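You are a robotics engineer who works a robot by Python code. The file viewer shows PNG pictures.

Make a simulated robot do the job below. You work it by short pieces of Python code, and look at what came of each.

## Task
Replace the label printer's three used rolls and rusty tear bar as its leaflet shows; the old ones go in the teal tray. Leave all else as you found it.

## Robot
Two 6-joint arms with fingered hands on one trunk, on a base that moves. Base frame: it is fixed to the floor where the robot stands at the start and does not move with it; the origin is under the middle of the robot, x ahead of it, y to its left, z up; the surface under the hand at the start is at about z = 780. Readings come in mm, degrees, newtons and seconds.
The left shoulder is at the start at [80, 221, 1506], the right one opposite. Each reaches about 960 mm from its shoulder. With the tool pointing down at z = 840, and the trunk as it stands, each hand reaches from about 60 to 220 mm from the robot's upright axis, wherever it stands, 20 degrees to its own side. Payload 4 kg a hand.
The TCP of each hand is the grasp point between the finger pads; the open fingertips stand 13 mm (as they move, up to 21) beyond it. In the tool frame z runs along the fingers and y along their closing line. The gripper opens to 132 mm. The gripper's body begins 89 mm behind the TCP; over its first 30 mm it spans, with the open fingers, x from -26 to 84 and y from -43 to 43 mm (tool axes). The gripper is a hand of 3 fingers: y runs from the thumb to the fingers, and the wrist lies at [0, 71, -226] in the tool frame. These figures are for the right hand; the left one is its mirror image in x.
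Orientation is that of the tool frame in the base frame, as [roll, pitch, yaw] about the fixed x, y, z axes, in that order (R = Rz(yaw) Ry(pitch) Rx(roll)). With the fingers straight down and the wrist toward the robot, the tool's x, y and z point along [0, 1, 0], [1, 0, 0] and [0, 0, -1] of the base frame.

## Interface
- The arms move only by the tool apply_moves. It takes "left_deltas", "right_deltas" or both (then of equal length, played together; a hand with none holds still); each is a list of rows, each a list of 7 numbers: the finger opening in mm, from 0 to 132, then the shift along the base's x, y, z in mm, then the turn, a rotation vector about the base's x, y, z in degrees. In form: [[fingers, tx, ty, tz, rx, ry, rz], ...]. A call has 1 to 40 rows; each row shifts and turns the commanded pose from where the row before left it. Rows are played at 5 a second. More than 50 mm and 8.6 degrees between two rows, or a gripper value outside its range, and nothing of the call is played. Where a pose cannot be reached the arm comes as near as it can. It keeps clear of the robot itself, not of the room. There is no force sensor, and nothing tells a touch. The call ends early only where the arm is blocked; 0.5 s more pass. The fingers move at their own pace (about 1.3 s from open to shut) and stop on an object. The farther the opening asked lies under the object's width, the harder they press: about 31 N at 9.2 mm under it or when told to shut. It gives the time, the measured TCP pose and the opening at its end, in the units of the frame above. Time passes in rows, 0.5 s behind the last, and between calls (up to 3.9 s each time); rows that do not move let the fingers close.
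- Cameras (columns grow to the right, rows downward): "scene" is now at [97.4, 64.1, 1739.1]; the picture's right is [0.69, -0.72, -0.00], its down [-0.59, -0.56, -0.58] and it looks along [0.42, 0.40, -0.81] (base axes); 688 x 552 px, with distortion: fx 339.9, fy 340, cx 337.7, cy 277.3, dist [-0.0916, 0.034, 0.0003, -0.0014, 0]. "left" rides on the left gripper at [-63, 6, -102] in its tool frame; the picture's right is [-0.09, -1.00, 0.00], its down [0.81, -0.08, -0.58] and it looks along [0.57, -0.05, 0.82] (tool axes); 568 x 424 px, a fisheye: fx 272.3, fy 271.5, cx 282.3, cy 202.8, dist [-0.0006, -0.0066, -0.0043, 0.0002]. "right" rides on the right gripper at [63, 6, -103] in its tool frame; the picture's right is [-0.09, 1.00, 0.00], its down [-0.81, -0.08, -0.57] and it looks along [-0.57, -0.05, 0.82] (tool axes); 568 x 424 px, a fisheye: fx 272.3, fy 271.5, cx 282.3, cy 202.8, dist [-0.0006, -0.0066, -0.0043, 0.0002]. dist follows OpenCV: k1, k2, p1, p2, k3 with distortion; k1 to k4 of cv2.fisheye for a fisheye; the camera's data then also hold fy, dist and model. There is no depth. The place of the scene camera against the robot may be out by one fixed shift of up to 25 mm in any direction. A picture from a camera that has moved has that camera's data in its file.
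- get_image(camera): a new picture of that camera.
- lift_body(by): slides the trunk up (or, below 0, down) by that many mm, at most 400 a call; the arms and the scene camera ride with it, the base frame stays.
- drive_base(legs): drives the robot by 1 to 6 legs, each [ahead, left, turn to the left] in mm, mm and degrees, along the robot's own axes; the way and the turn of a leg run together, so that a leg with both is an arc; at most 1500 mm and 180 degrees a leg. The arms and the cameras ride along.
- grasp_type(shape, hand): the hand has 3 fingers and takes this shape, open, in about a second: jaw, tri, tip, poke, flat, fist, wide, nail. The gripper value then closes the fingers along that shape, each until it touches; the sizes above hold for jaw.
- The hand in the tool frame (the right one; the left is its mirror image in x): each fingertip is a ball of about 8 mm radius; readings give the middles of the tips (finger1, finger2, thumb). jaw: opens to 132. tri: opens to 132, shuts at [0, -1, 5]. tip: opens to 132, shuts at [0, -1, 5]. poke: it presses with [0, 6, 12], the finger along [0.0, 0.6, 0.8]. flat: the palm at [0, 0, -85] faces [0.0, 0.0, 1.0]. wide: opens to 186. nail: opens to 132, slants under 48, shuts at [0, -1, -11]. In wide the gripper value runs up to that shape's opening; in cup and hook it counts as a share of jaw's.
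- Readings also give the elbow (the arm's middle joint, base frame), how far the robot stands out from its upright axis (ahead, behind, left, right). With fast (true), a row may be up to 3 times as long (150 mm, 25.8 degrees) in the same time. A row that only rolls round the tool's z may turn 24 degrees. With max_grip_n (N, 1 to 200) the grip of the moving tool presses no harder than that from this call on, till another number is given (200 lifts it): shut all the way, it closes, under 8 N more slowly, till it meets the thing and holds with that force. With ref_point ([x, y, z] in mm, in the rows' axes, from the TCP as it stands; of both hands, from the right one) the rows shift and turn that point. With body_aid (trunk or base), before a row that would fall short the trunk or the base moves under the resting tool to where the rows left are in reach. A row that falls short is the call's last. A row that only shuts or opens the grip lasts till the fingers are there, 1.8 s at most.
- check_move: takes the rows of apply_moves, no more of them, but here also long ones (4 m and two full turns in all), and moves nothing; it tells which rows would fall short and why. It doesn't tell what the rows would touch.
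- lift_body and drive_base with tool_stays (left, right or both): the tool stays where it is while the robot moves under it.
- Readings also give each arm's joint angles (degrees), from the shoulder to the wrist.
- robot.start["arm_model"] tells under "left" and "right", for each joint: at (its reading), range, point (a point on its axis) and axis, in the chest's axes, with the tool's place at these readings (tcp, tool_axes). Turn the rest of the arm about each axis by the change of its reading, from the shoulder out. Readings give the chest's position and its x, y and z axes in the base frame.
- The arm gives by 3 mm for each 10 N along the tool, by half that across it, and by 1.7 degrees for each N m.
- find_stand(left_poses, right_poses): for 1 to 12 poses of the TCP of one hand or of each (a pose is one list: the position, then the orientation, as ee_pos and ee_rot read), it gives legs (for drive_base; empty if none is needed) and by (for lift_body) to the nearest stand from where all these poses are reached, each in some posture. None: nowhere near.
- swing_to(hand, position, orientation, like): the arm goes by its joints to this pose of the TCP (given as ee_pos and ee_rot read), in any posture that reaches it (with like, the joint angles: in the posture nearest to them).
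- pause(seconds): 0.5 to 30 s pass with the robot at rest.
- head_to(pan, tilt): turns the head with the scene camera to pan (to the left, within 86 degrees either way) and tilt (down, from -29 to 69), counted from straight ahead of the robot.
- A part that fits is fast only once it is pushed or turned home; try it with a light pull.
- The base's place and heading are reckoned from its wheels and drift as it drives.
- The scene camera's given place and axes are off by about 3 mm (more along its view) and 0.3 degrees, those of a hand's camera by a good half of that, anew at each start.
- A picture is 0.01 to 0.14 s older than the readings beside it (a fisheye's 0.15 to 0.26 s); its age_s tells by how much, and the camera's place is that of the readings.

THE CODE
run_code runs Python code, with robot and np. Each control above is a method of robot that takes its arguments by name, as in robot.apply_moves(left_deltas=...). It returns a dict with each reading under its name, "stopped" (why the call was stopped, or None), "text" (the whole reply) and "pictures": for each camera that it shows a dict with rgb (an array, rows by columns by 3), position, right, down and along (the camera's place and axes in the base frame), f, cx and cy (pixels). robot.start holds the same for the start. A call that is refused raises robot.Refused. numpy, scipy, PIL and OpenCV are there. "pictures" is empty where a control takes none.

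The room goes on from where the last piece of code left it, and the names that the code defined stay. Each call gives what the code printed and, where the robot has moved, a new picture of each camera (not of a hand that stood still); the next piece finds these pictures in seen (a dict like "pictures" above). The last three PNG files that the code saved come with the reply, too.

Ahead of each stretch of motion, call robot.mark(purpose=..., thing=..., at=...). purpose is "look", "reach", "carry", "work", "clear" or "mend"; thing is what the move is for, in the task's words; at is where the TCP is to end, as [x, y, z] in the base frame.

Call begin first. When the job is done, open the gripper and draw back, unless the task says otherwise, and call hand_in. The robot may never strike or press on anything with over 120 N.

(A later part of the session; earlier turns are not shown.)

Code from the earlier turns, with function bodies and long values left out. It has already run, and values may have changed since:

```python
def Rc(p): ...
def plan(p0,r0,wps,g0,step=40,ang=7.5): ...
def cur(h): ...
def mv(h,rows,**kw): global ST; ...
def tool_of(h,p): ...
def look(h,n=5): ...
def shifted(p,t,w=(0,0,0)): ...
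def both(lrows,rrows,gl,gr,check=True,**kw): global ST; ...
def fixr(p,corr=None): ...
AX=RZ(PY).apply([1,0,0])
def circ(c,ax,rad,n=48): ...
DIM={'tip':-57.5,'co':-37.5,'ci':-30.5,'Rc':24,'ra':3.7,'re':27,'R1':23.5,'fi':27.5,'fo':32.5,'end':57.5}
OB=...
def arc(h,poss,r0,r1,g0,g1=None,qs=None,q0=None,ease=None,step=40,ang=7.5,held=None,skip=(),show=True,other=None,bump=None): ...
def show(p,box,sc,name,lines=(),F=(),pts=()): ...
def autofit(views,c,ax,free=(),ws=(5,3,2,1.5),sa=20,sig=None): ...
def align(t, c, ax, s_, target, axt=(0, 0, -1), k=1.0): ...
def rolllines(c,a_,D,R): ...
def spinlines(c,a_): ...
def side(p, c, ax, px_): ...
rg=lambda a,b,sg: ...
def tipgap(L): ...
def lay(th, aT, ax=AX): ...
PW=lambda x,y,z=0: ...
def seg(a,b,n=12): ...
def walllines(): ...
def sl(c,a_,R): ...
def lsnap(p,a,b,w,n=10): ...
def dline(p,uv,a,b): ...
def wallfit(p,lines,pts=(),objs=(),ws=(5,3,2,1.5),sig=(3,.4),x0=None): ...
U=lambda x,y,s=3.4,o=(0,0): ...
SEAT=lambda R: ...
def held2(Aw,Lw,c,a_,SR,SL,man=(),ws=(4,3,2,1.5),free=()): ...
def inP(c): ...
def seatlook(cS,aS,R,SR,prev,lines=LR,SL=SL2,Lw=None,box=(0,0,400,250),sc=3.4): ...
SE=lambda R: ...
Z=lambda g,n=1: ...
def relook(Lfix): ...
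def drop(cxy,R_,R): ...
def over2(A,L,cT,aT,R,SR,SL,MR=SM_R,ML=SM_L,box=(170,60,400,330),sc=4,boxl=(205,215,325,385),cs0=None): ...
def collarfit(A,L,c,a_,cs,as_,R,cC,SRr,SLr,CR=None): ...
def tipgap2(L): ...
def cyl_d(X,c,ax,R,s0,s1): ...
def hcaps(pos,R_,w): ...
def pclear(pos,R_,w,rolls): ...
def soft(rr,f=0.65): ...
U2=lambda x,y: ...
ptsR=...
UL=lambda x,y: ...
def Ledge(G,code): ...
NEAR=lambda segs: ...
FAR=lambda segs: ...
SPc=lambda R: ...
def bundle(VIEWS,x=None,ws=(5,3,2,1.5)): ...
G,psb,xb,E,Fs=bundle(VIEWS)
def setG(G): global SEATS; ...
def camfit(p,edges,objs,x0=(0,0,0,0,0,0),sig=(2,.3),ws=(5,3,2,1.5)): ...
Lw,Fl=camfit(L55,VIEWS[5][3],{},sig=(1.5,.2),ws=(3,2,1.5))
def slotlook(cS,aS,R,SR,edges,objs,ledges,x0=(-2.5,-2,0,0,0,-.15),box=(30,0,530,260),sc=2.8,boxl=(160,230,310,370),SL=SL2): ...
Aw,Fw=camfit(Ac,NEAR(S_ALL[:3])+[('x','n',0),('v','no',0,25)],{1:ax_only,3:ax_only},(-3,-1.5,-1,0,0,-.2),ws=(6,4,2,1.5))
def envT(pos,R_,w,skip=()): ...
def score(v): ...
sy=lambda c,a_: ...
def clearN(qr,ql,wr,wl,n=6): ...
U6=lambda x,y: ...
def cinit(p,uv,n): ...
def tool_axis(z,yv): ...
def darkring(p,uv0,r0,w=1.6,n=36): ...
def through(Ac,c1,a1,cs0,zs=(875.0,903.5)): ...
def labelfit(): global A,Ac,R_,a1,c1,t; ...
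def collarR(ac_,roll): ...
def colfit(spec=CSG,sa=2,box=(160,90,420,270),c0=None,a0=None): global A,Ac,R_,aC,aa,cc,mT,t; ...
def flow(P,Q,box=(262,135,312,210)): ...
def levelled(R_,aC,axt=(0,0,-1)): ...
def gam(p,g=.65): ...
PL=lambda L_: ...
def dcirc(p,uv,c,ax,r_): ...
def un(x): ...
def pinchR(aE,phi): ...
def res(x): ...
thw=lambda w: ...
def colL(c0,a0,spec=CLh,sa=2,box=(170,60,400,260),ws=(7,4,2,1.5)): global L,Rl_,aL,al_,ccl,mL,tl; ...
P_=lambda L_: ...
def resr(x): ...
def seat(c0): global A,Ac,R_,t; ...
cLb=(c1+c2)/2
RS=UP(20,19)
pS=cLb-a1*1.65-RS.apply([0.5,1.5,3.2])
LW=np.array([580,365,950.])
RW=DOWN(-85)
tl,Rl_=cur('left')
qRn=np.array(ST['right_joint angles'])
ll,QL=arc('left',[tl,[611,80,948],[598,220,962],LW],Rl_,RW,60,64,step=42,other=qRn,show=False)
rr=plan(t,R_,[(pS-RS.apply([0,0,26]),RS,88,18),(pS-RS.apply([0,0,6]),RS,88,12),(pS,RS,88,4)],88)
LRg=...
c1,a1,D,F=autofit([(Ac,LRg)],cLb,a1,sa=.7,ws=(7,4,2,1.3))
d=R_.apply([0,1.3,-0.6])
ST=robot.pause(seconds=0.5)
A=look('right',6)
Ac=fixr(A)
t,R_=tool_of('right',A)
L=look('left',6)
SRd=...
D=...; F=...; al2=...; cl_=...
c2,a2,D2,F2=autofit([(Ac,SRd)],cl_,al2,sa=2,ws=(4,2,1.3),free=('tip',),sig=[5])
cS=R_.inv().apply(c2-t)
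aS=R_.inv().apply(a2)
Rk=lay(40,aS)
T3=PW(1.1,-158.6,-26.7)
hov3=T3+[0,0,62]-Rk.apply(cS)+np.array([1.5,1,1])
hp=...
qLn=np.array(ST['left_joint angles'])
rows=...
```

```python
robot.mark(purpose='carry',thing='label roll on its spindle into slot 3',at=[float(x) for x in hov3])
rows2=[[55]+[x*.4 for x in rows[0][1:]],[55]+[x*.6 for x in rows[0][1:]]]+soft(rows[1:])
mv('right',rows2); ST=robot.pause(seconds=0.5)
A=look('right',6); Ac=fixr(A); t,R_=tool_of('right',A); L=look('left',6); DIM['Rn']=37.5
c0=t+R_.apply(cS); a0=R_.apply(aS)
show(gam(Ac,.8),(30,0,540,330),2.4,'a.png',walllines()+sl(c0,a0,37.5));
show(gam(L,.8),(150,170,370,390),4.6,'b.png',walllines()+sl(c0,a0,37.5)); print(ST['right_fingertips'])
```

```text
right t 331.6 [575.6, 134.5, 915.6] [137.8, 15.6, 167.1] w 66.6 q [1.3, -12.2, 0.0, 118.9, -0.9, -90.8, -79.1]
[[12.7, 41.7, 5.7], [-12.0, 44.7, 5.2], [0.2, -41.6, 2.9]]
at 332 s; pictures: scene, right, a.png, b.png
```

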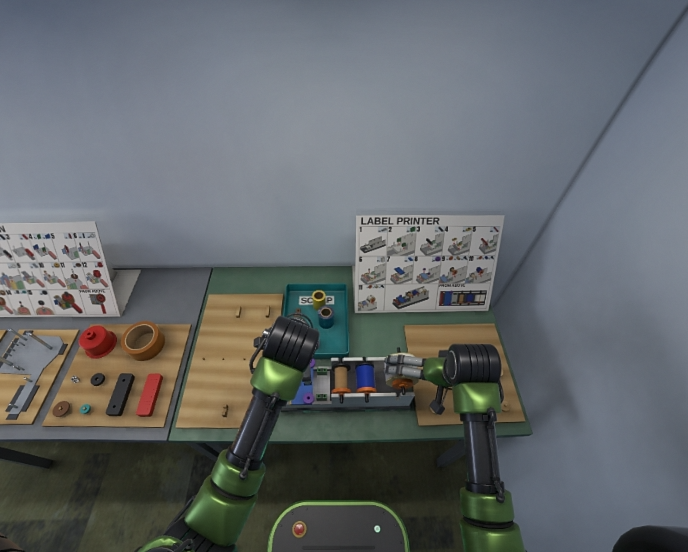

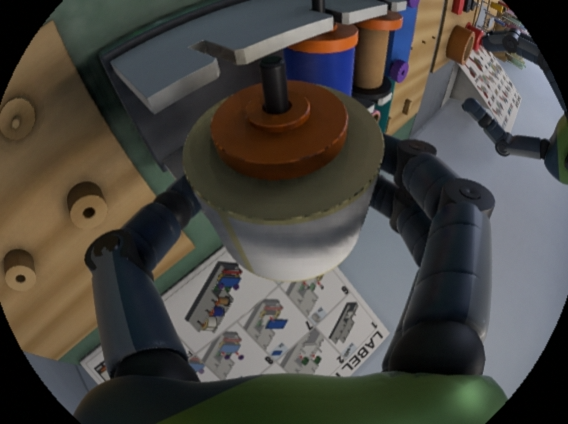

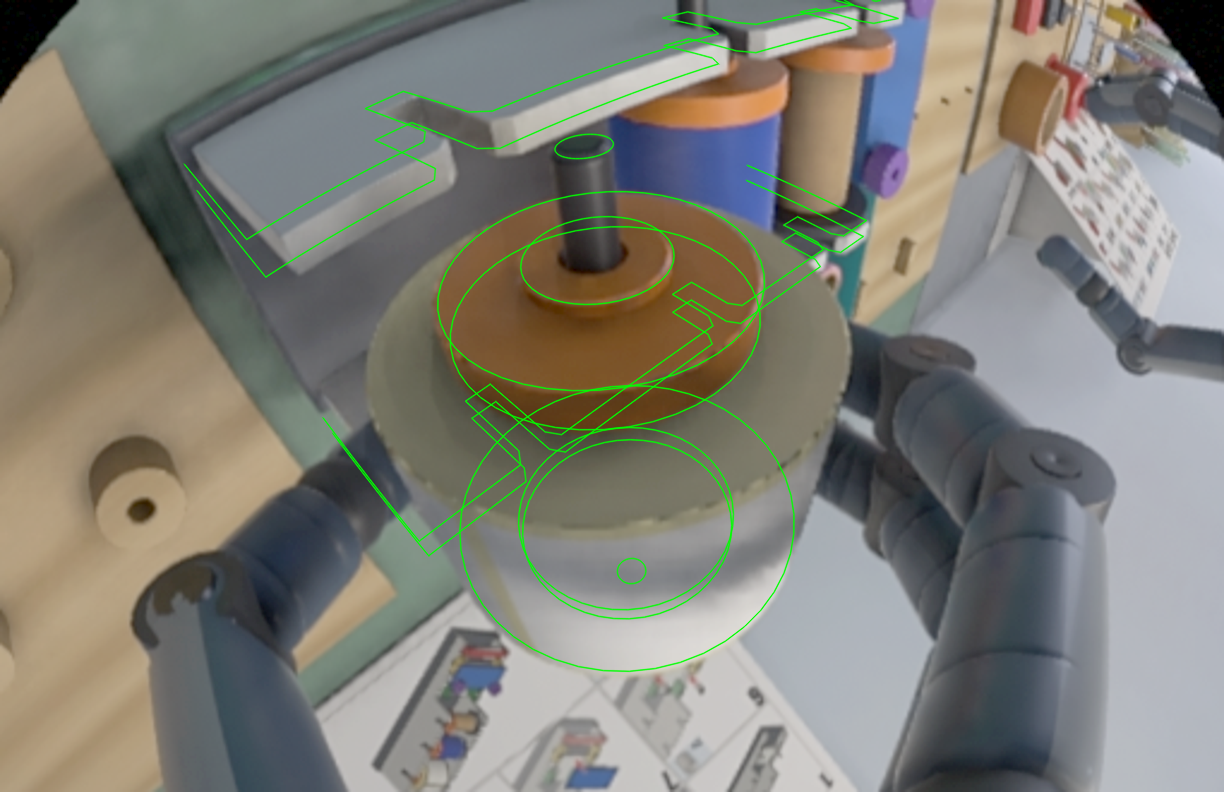

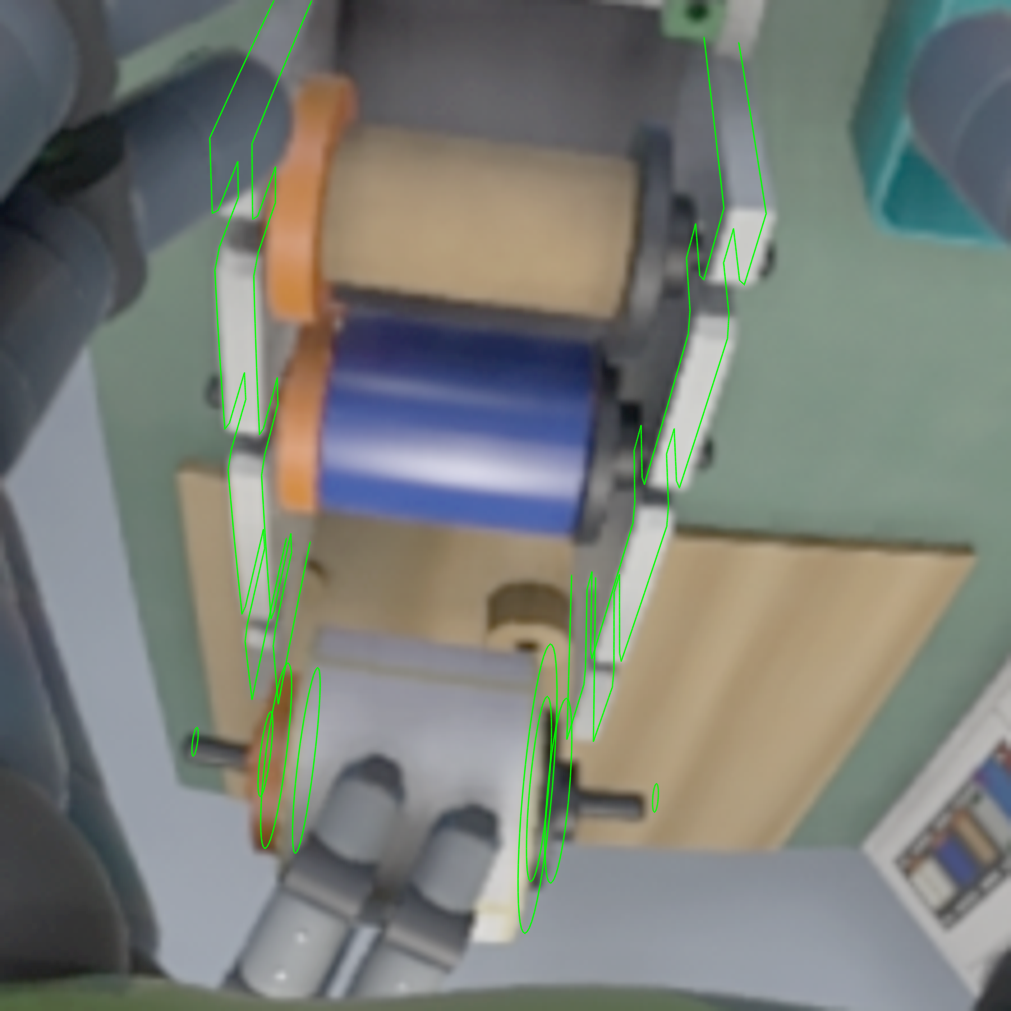

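```python
print(G)
oR=(30,0)
ptsR=[(PW(-G['xo'],-G['L'],0),U(283,234,2.4,oR).ravel()),(PW(-G['xi'],-G['L'],0),U(299,272,2.4,oR).ravel())]
E3=[('t','no',-35,-74),('t','no',-94,-148),('t','no',-168,-195),('t','ni',-35,-74),('t','ni',-94,-148),('t','ni',-168,-195),('x','n',-198),('v','no',-198,60),('x','n',0)]
Aw,Fw=wallfit(Ac,[Ledge(G,e) for e in E3],pts=ptsR,ws=(5,3,2,1.5),sig=(3,.3))
LE3=[('v','fi',0,45),('v','fo',0,45),('t','no',-35,-74),('t','ni',-35,-74),('t','fo',-35,-74),('t','fi',-35,-74),('t','no',-94,-148),('t','ni',-94,-148),('t','fo',-94,-148),('t','fi',-94,-148),('x','f',0),('t','fo',-2,-14),('t','fi',-2,-14)]
Lw,Fl=camfit(L,LE3,{},x0=(-1,0,0,0,0,0),sig=(2,.25),ws=(3,2,1.5))
show(gam(Aw,.8),(90,0,420,160),3.8,'a.png',walllines(),Fw);
show(gam(Lw,.8),(150,170,370,390),4.6,'b.png',walllines(),Fl);
```

```text
{'xo': np.float64(49.672276415682916), 'xi': np.float64(41.62671866989666), 'L': np.float64(197.19022175593955), 's1x': np.float64(-0.2582939053490987), 's1y': np.float64(-24.73480944944181), 's1z': np.float64(-16.566643890075675), 's2x': np.float64(1.2038360376641009), 's2y': np.float64(-85.00648651830508), 's2z': np.float64(-17.167540050539248), 's3x': np.float64(0.9625577360742885), 's3y': np.float64(-158.90081150041914), 's3z': np.float64(-26.722419481685822)}
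Traceback (most recent call last):
  File "code247", line 3, in <module>
    ptsR=[(PW(-G['xo'],-G['L'],0),U(283,234,2.4,oR).ravel()),(PW(-G['xi'],-G['L'],0),U(299,272,2.4,oR).ravel())]
                                  ^^^^^^^^^^^^^^^^^^^^^^^
AttributeError: 'tuple' object has no attribute 'ravel'
at 332 s; pictures: none, as the robot has not moved
```

```python
ptsR=[(PW(-G['xo'],-G['L'],0),np.ravel(U(283,234,2.4,oR))),(PW(-G['xi'],-G['L'],0),np.ravel(U(299,272,2.4,oR)))]
E3=[('t','no',-35,-74),('t','no',-94,-148),('t','no',-168,-195),('t','ni',-35,-74),('t','ni',-94,-148),('t','ni',-168,-195),('x','n',-198),('v','no',-198,60),('x','n',0)]
Aw,Fw=wallfit(Ac,[Ledge(G,e) for e in E3],pts=ptsR,ws=(5,3,2,1.5),sig=(3,.3))
LE3=[('v','fi',0,45),('v','fo',0,45),('t','no',-35,-74),('t','ni',-35,-74),('t','fo',-35,-74),('t','fi',-35,-74),('t','no',-94,-148),('t','ni',-94,-148),('t','fo',-94,-148),('t','fi',-94,-148),('x','f',0),('t','fo',-2,-14),('t','fi',-2,-14)]
Lw,Fl=camfit(L,LE3,{},x0=(-1,0,0,0,0,0),sig=(2,.25),ws=(3,2,1.5))
show(gam(Aw,.8),(90,0,420,160),3.8,'a.png',walllines(),Fw);
show(gam(Lw,.8),(150,170,370,390),4.6,'b.png',walllines(),Fl);
```

```text
cam [-1.51 -3.78 -1.8   0.45  0.29  0.01] sd [0.61 0.36 0.98 0.21 0.37 0.11] lines [0.13, -0.04, -0.08, -0.06, -0.11, 0.15, 0.3, -0.95, -0.01] pts [[-3.4, 1.9], [-2.2, 2.5]]
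cam [-0.54 -1.22 -0.94  0.01  0.03  0.2 ] sd [0.64 0.43 0.6  0.16 0.18 0.06] lines [0.08, -0.17, 0.07, -0.16, -0.18, 0.24, 0.03, 0.04, -0.05, 0.07, -0.05, -0.23, 0.05] pts []
at 332 s; pictures: a.png, b.png
```

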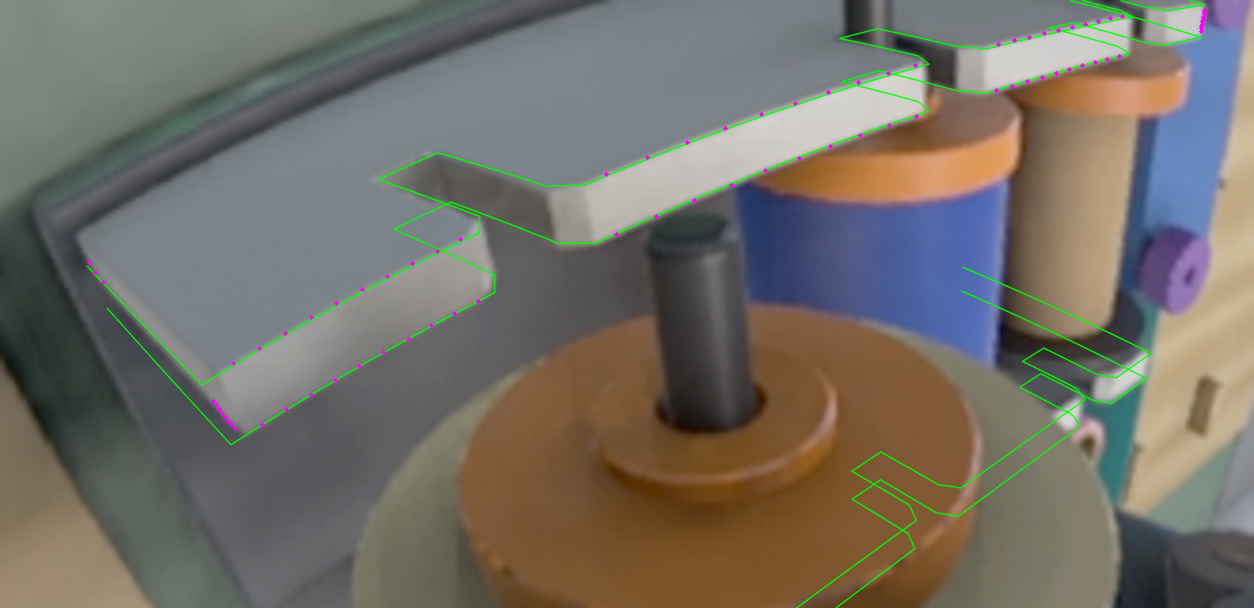

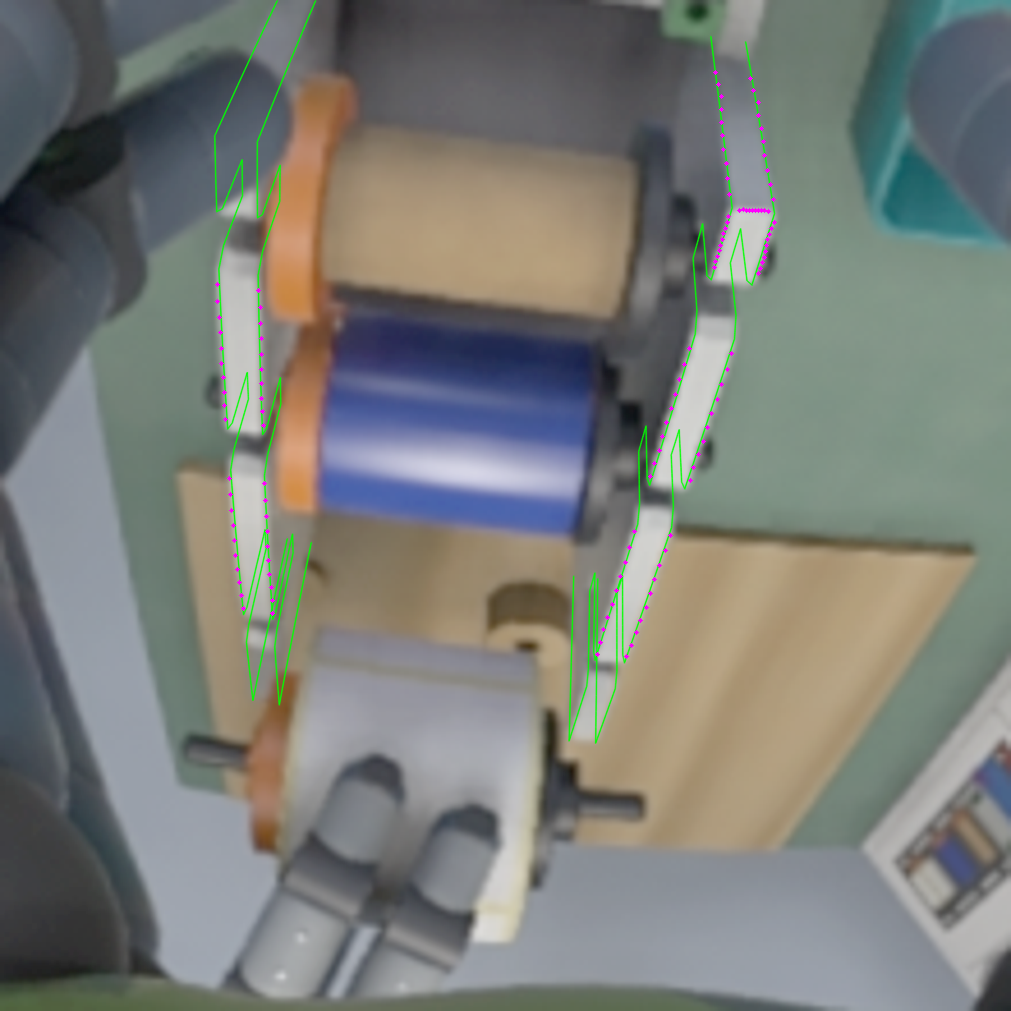

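```python
def spinfit(Aw,Lw,Ac,t,R_):
    c0=Aw['position']+Rc(Aw)@(Rc(Ac).T@(t+R_.apply(cS)-Ac['position'])); a0=Rc(Aw)@(Rc(Ac).T@R_.apply(aS))
    SRe=SRd+[('c','bot','Rn',[(-35,35)])]
    c1,a1,D,F=autofit([(Aw,SRe)],c0,a0,sa=5,ws=(4,2,1.3)); print('right only',inP(c1),np.degrees(a1[1:])-[.6,0])
    SLe=[('s',0,'ra',[(1,-56,-45),(-1,-56,-45),(1,44,54),(-1,44,54)])]
    c2,a2,D,F=autofit([(Aw,SRe),(Lw,SLe)],c1,a1,sa=5,ws=(3,2,1.3)); print('both',inP(c2),np.degrees(a2[1:])-[.6,0],'near axle',inP(c2+a2*-46),'far axle',inP(c2+a2*46))
    show(gam(Aw,.8),(90,0,420,290),3.4,'a.png',walllines()+sl(c2,a2,37.5)[2:],F[0])
    show(gam(Lw,.8),(170,240,320,380),7,'b.png',[circ(c2+a2*s_,a2,r_) for s_,r_ in ((-58.8,3.7),(56.2,3.7),(-38.1,24),(31.6,24))],F[1])
    return c2,a2
c2,a2=spinfit(Aw,Lw,Ac,t,R_)
```

```text
rms px 0.48086742982479475 sd [0.1  0.1  0.11 0.12 0.1 ] {}
right only [   1.07 -163.95   34.02] [-0.51 -0.09]
rms px 0.5361479773162602 sd [0.09 0.09 0.1  0.11 0.11] {}
both [   0.98 -163.96   34.12] [-0.45 -0.07] near axle [ -45.02 -163.6    34.18] far axle [  46.98 -164.32   34.06]
at 332 s; pictures: a.png, b.png
```

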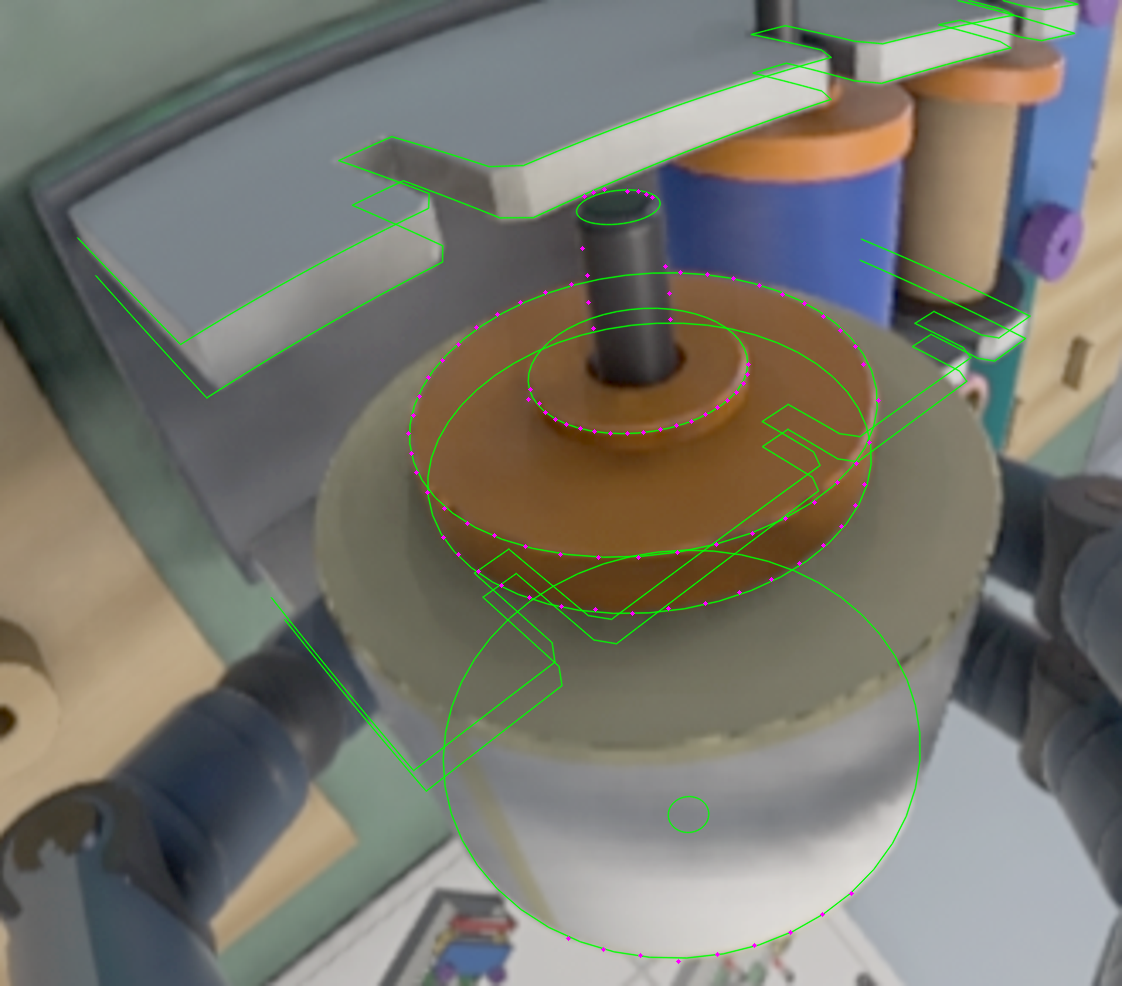

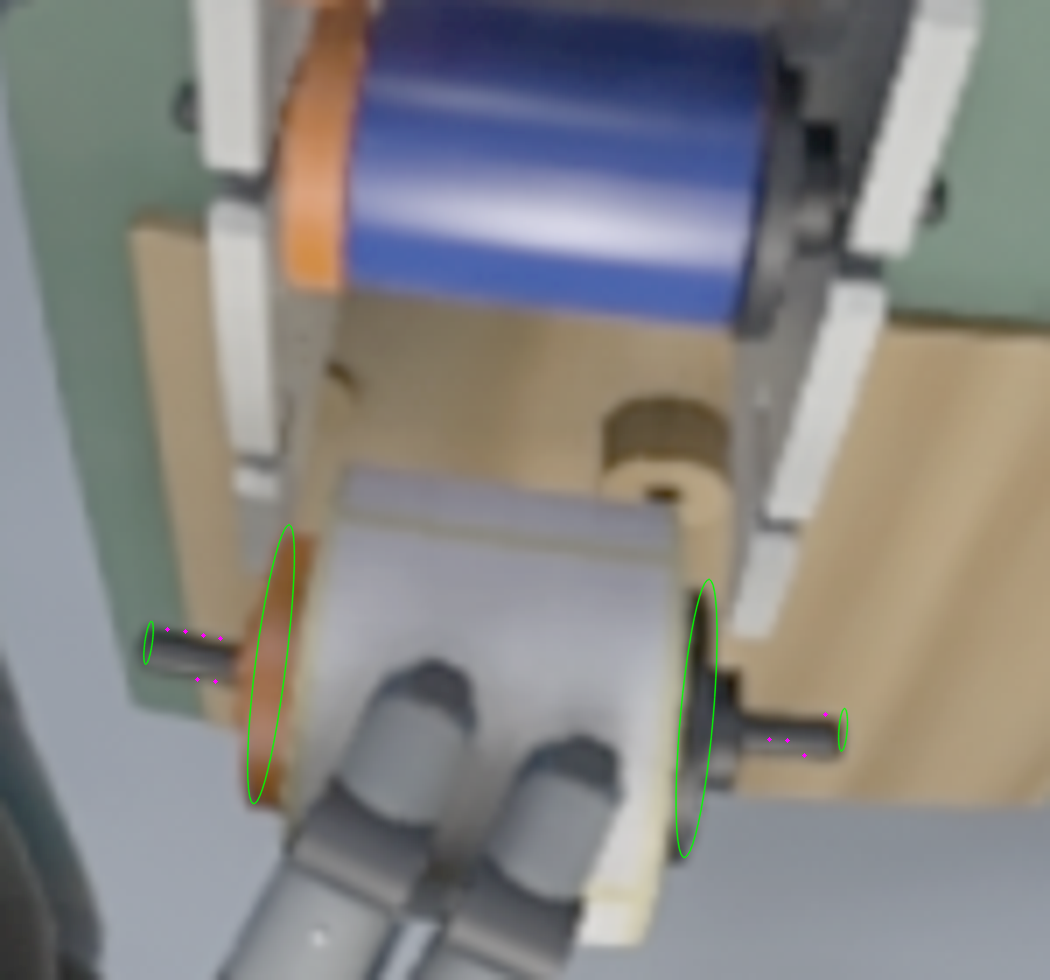

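```python
d,rv=align(t-t+(c2-R_.apply(cS)),c2,a2,0,PW(1.1,-158.7,8),AX); print(d,rv)
robot.mark(purpose='carry',thing='label roll on its spindle into slot 3',at=[float(x) for x in t+d])
mv('right',[[55,d[0]*.6,d[1]*.6,d[2]*.25]+[float(x) for x in rv],[55,d[0]*.4,d[1]*.4,d[2]*.4,0,0,0],[55,0,0,d[2]*.25,0,0,0],[55,0,0,d[2]*.1,0,0,0]]); ST=robot.pause(seconds=0.5)
xprev=np.r_[Aw['position']-Ac['position'],0.45,0.29,0]
A=look('right',6); Ac=fixr(A); t,R_=tool_of('right',A); Lw=relook(Lw)
show(gam(shifted(Ac,xprev[:3],xprev[3:]),.8),(90,0,420,160),3.8,'s.png',walllines());
```

```text
[  0.08   5.23 -26.13] [ 0.   -0.07  0.45]
right t 333.5 [576.7, 140.0, 890.0] [137.9, 15.6, 167.7] w 66.6 q [0.5, -12.7, 0.0, 114.8, -1.1, -86.4, -78.7]
at 334 s; pictures: scene, right, s.png
```

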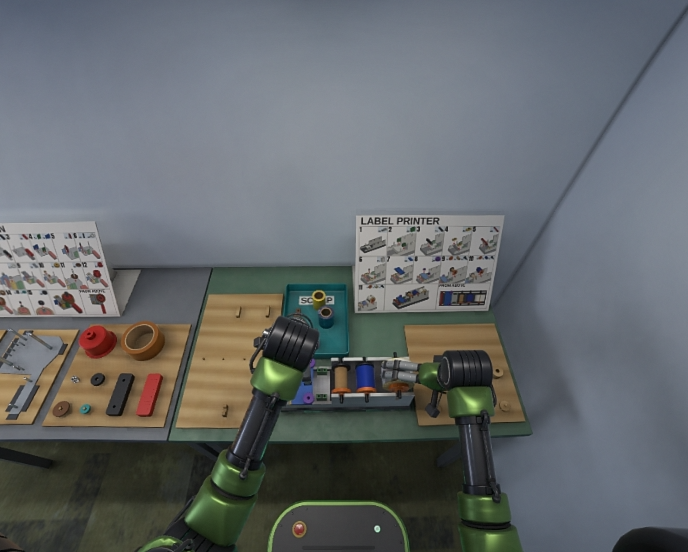

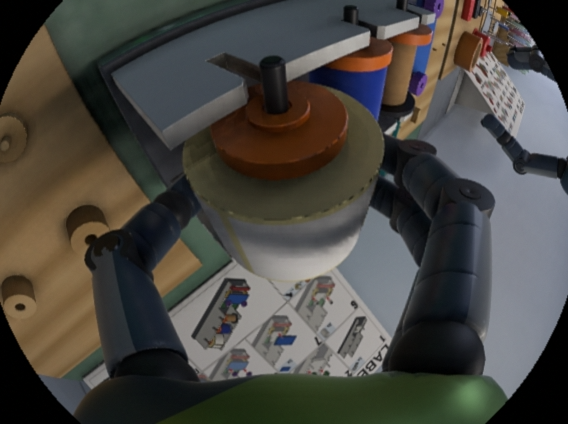

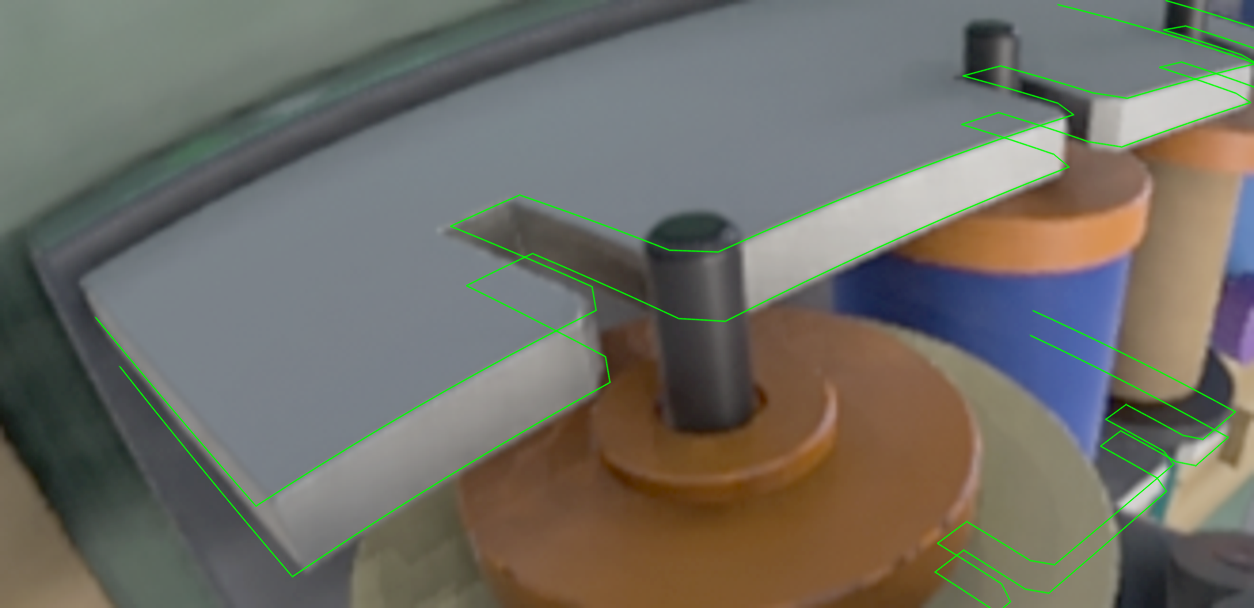

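```python
E4=[('t','no',-35,-74),('t','no',-94,-140),('t','no',-168,-195),('t','ni',-35,-74),('t','ni',-94,-135),('t','ni',-178,-195),('v','no',-198,60)]
o2=(90,0)
ptsR=[(PW(-G['xo'],-158.9-4.5,-30.5),np.ravel(U(441,230,3.8,o2))),(PW(-G['xo'],-158.9+4.5,-30.5),np.ravel(U(508,200,3.8,o2)))]
Aw,Fw=wallfit(shifted(Ac,xprev[:3],xprev[3:]),[Ledge(G,e) for e in E4]+[(PW(-G['xo'],-163.4,-6),PW(-G['xo'],-163.4,-28)),(PW(-G['xo'],-154.4,-8),PW(-G['xo'],-154.4,-28))],pts=ptsR,ws=(4,3,2,1.5),sig=(1.5,.2))
c2,a2=spinfit(Aw,Lw,Ac,t,R_)
show(gam(Aw,.8),(170,20,340,140),7,'s.png',walllines()+[circ(c2+a2*-49.7,a2,3.7),np.array([c2+a2*-49.7,c2+a2*-49.7-[0,0,38]])],Fw);
```

```text
cam [-0.04  1.43 -0.63 -0.16 -0.04 -0.14] sd [0.25 0.3  0.19 0.14 0.16 0.1 ] lines [0.07, -0.07, -0.16, 0.05, -0.03, 0.3, -0.12, 0.25, -0.17] pts [[-1.5, 0.1], [-0.7, -0.5]]
rms px 0.5185514228755247 sd [0.1  0.1  0.14 0.15 0.1 ] {}
right only [   2.31 -158.09    6.38] [0.02 0.05]
rms px 0.5131144716145949 sd [0.09 0.11 0.1  0.12 0.13] {}
both [   2.21 -158.39    6.54] [-0.25  0.11] near axle [ -43.79 -158.19    6.45] far axle [  48.21 -158.59    6.62]
at 334 s; pictures: a.png, b.png, s.png
```

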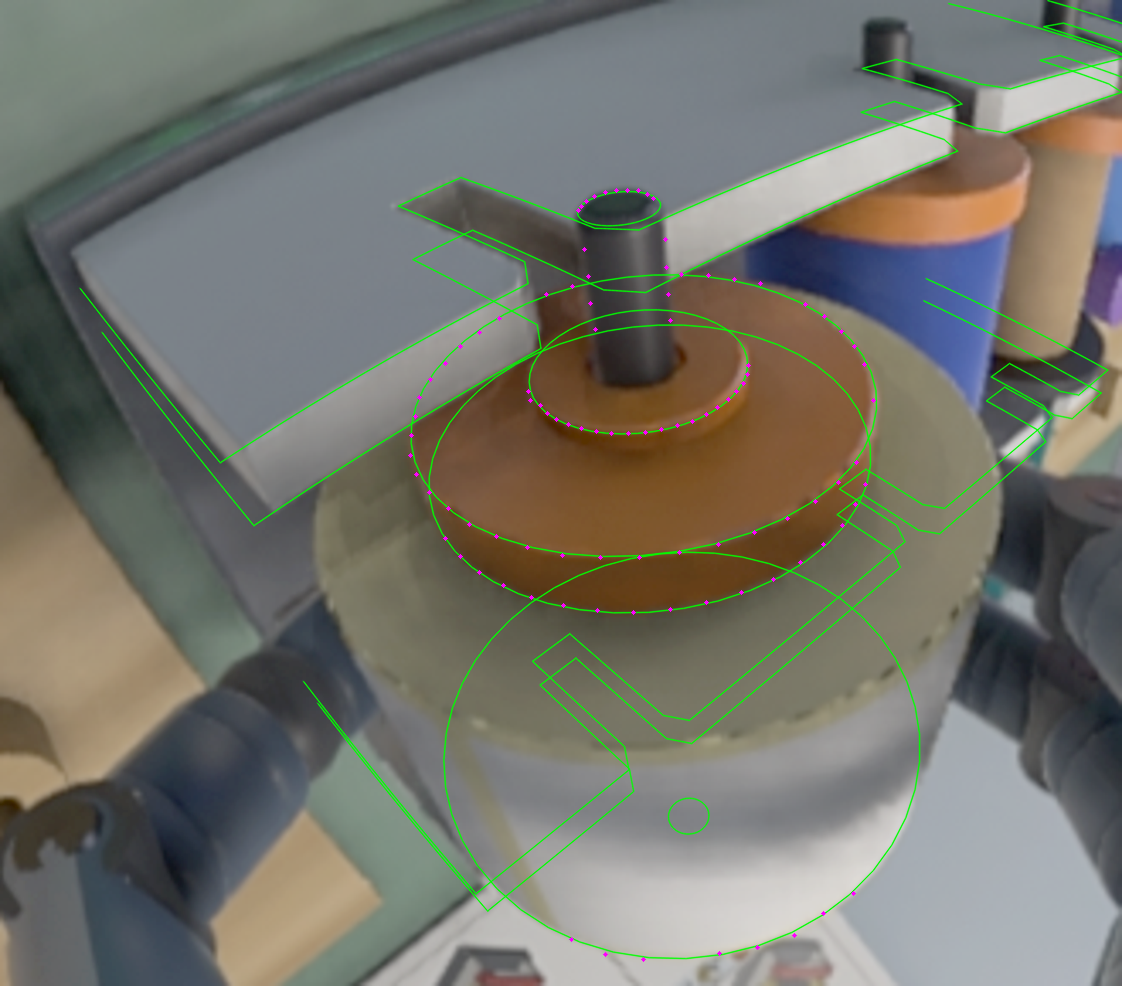

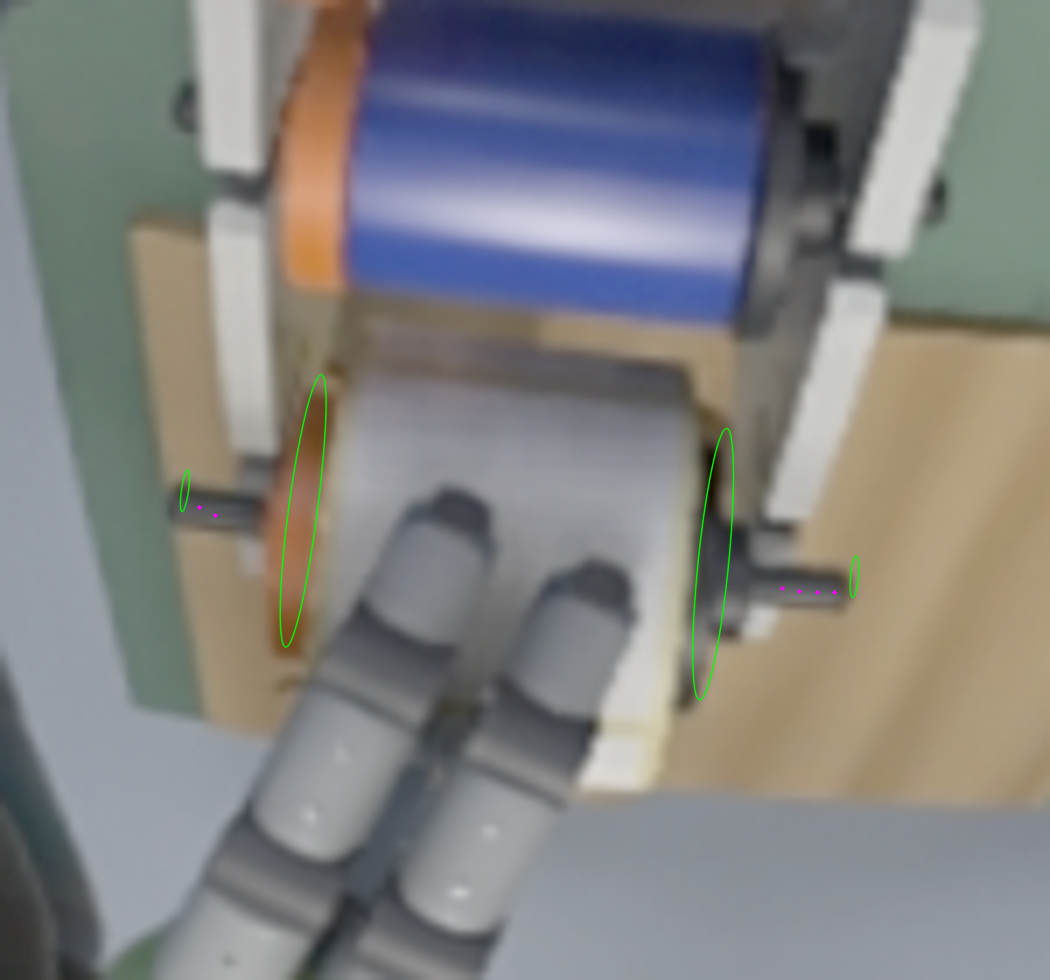

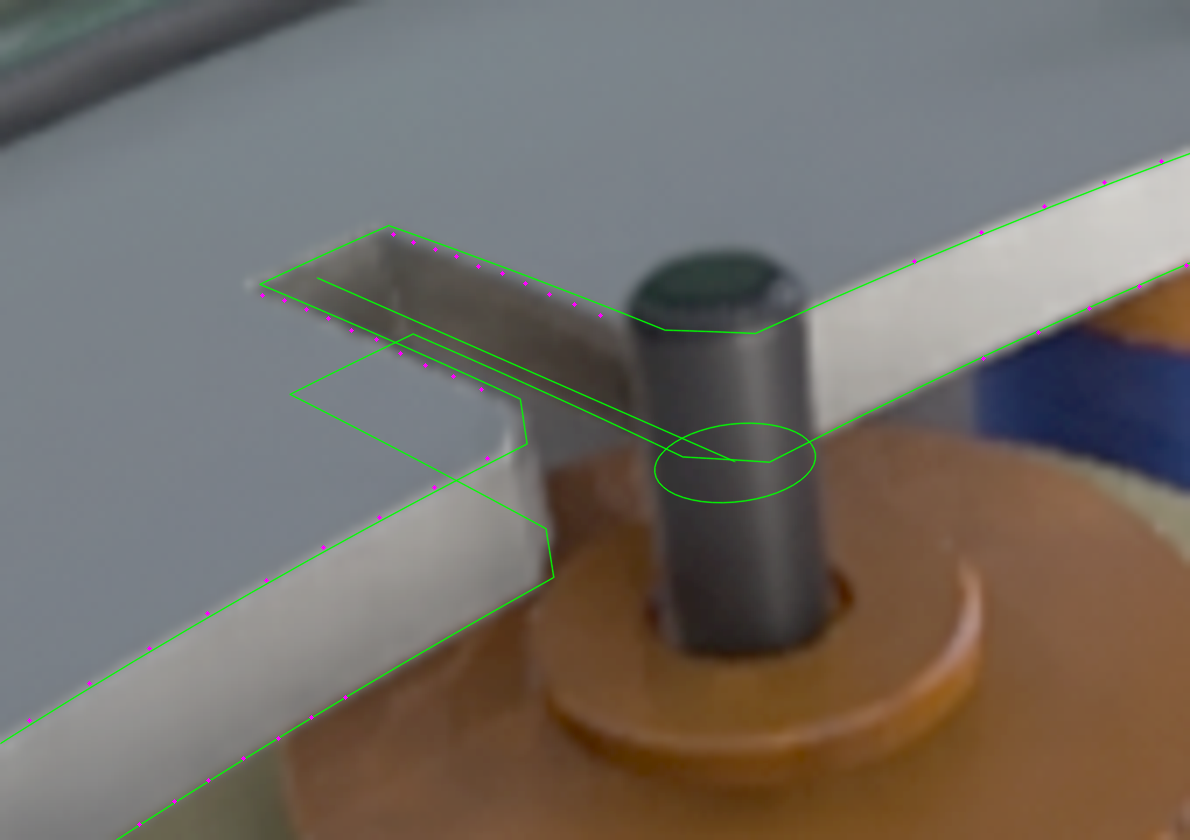

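```python
robot.mark(purpose='carry',thing='label roll on its spindle into slot 3',at=[float(x) for x in t+[0,0,-34.5]])
mv('right',[[55,0,0,dz,0,0,0] for dz in (-3,-4,-5,-6,-6,-5,-3.5)]); ST=robot.pause(seconds=0.5)
A=look('right',6); Ac=fixr(A); t,R_=tool_of('right',A); Lw=relook(Lw)
c_,a_,D,F=autofit([(Ac,[('c','co','Rc',[(-60,60)]),('c','ci','Rc',[(-65,65)]),('c','tip','ra',[(100,260)]),('s',0,'ra',[(1,-56,-52),(-1,-56,-52)]),('c','bot','Rn',[(-35,35)])])],t+R_.apply(cS),R_.apply(aS),sa=2,ws=(4,2,1.3)); print('in tool',R_.inv().apply(c_-t),R_.inv().apply(a_),cS,aS)
show(gam(Ac,.8),(170,20,360,170),6,'a.png')
show(gam(Lw,.8),(170,220,330,360),7,'b.png',[circ(PW(1.1,-158.8,-26.7)+AX*s_,AX,r_) for s_,r_ in ((-58.8,3.7),(56.2,3.7),(-38.1,24),(26.2,37.5),(-29.5,37.5))]);
```

```text
right t 335.7 [575.0, 141.4, 859.5] [137.9, 15.5, 167.7] w 66.6 q [0.2, -13.0, 0.0, 109.9, -1.2, -81.2, -78.3]
rms px 0.5259391366328907 sd [0.15 0.11 0.12 0.2  0.15] {}
in tool [-2.39  1.17  2.  ] [-0.94 -0.    0.33] [-2.12  1.59  2.9 ] [-0.94 -0.01  0.35]
at 336 s; pictures: scene, right, a.png, b.png
```

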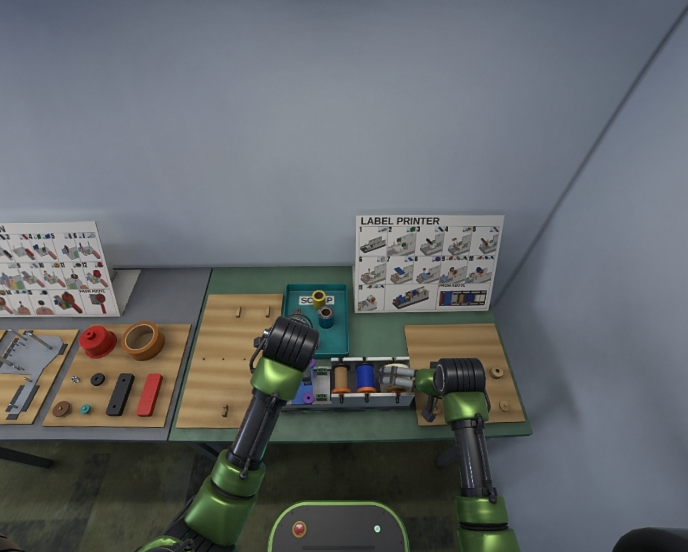

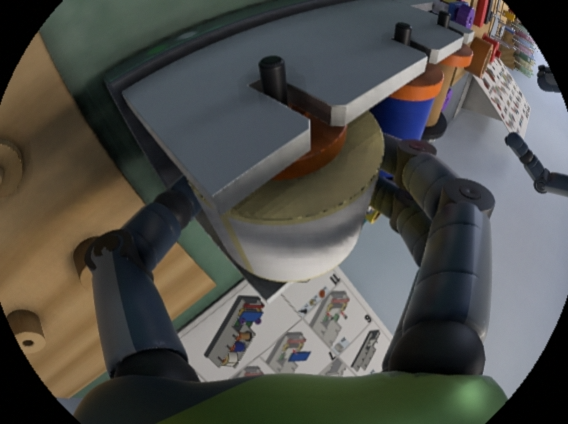

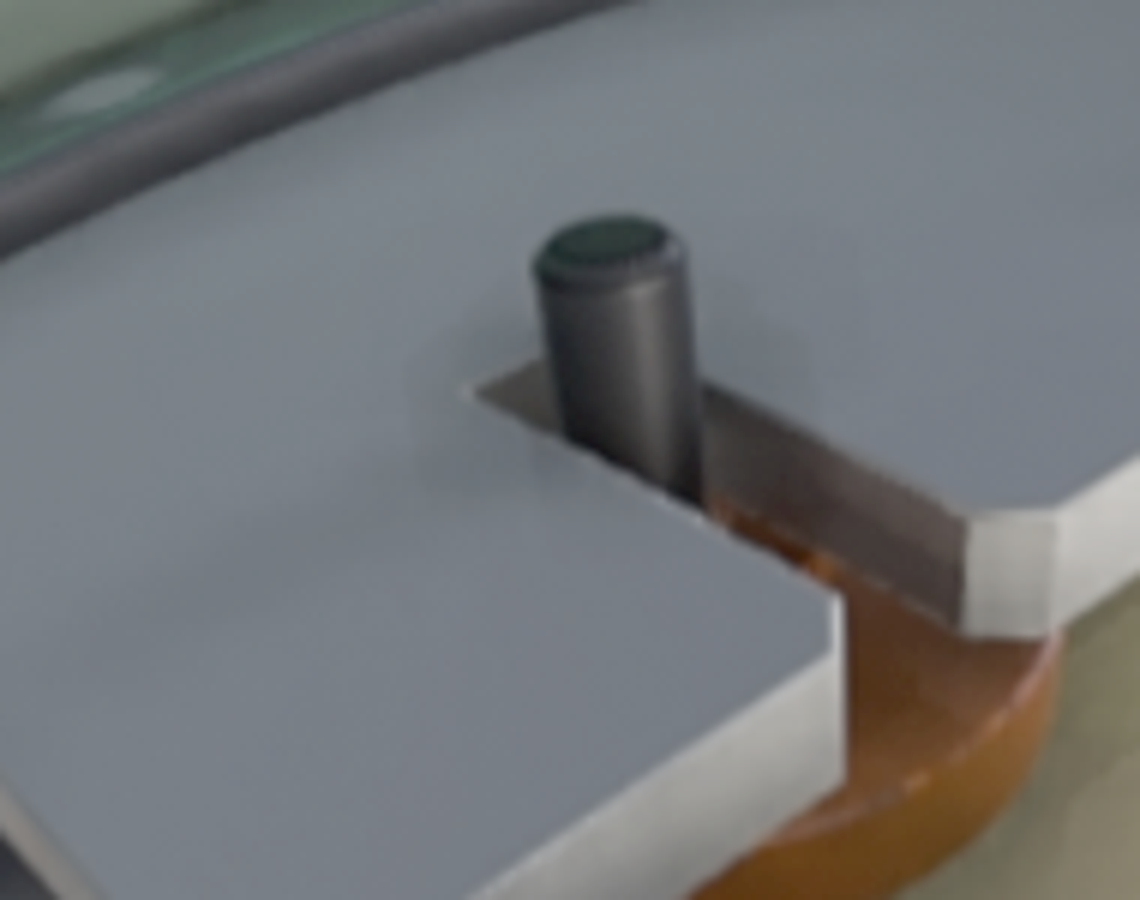

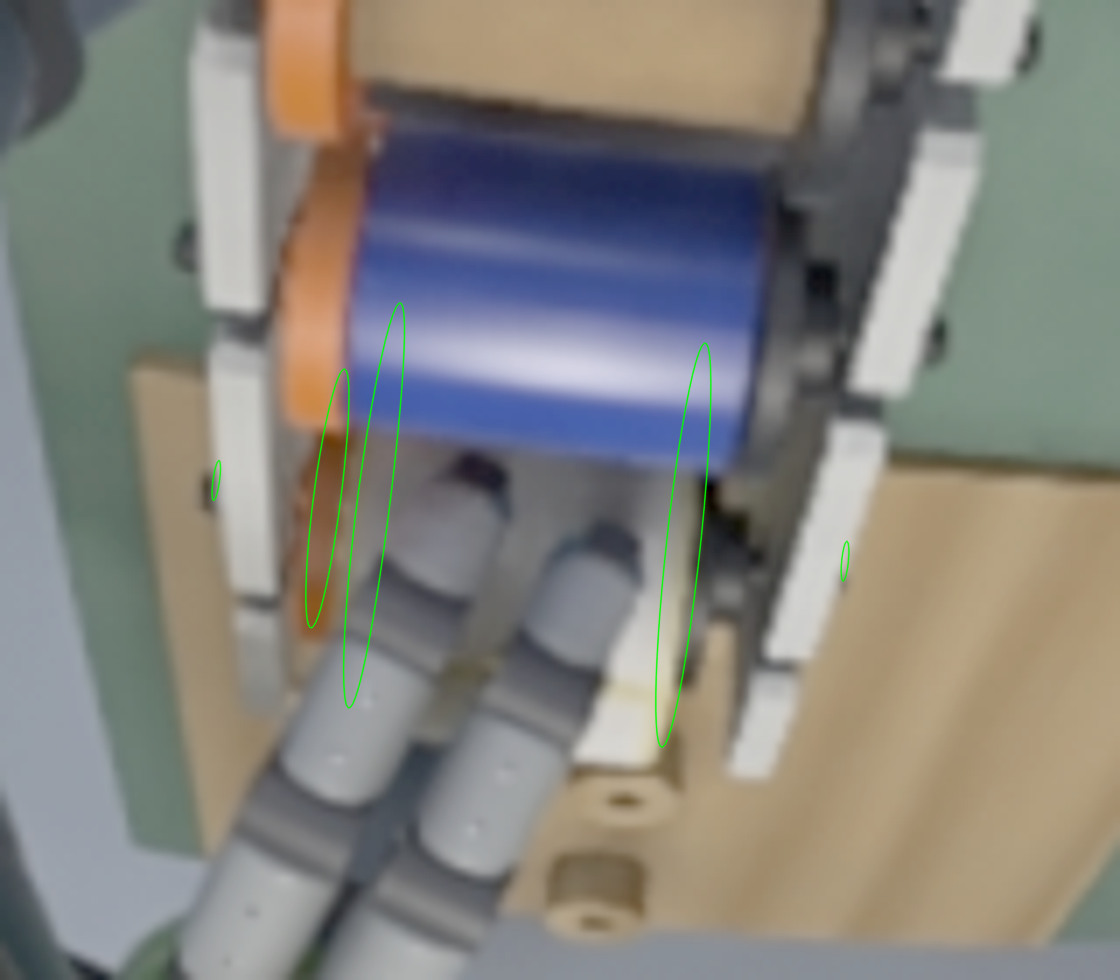

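```python
mv('right',[[55,0,0,-1.7,0,0,0],[55,0,0,-1.0,0,0,0],[55,0,0,0,0,0,0]])
robot.mark(purpose='clear',thing='label roll in slot 3',at=[float(x) for x in t+[0,0,-2.7]])
mv('right',[[73,0,0,0,0,0,0],[82,0,0,0,0,0,0]]); ST=robot.pause(seconds=0.5)
A=look('right',6); Ac=fixr(A); t,R_=tool_of('right',A); Lw=relook(Lw)
show(gam(Ac,.8),(170,20,360,170),6,'a.png')
show(gam(Lw,.8),(170,220,330,360),7,'b.png',[circ(PW(1.1,-158.8,-26.7)+AX*s_,AX,r_) for s_,r_ in ((-58.8,3.7),(56.2,3.7),(-38.1,24),(26.2,37.5))]); print(ST['right_fingertips'])
for k in (0,15,30,45,60):
    p=t-R_.apply([0,0,k])-np.array([1.5,3,1.8]); print(k,pclear(p,R_,82,{0:15.3,1:22.9}))
```

```text
right t 337.0 [575.9, 140.2, 855.4] [138.0, 15.6, 167.8] w 66.6 q [0.2, -13.0, 0.0, 109.4, -1.2, -80.6, -78.3]
right t 338.1 [575.8, 139.9, 855.2] [138.0, 15.6, 167.8] w 81.3 q [0.3, -13.0, 0.0, 109.3, -1.2, -80.6, -78.4]
[[11.8, 49.3, 4.7], [-12.3, 49.0, 5.1], [-0.1, -50.1, 4.3]]
0 [(5.4, 'f1a', 'roll2'), (13.0, 'f2a', 'roll2'), (13.9, 'f1a', 'disc2')]
15 [(18.6, 'f1a', 'roll2'), (19.0, 'f1a', 'wall'), (20.5, 'f1a', 'disc2')]
30 [(20.3, 'f1a', 'wall'), (27.0, 'tha', 'wall'), (31.8, 'f1a', 'disc2')]
45 [(26.1, 'f1a', 'wall'), (27.8, 'tha', 'wall'), (37.7, 'thm', 'wall')]
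60 [(31.5, 'tha', 'wall'), (34.6, 'f1a', 'wall'), (44.7, 'thm', 'wall')]
at 339 s; pictures: scene, right, a.png, b.png
```

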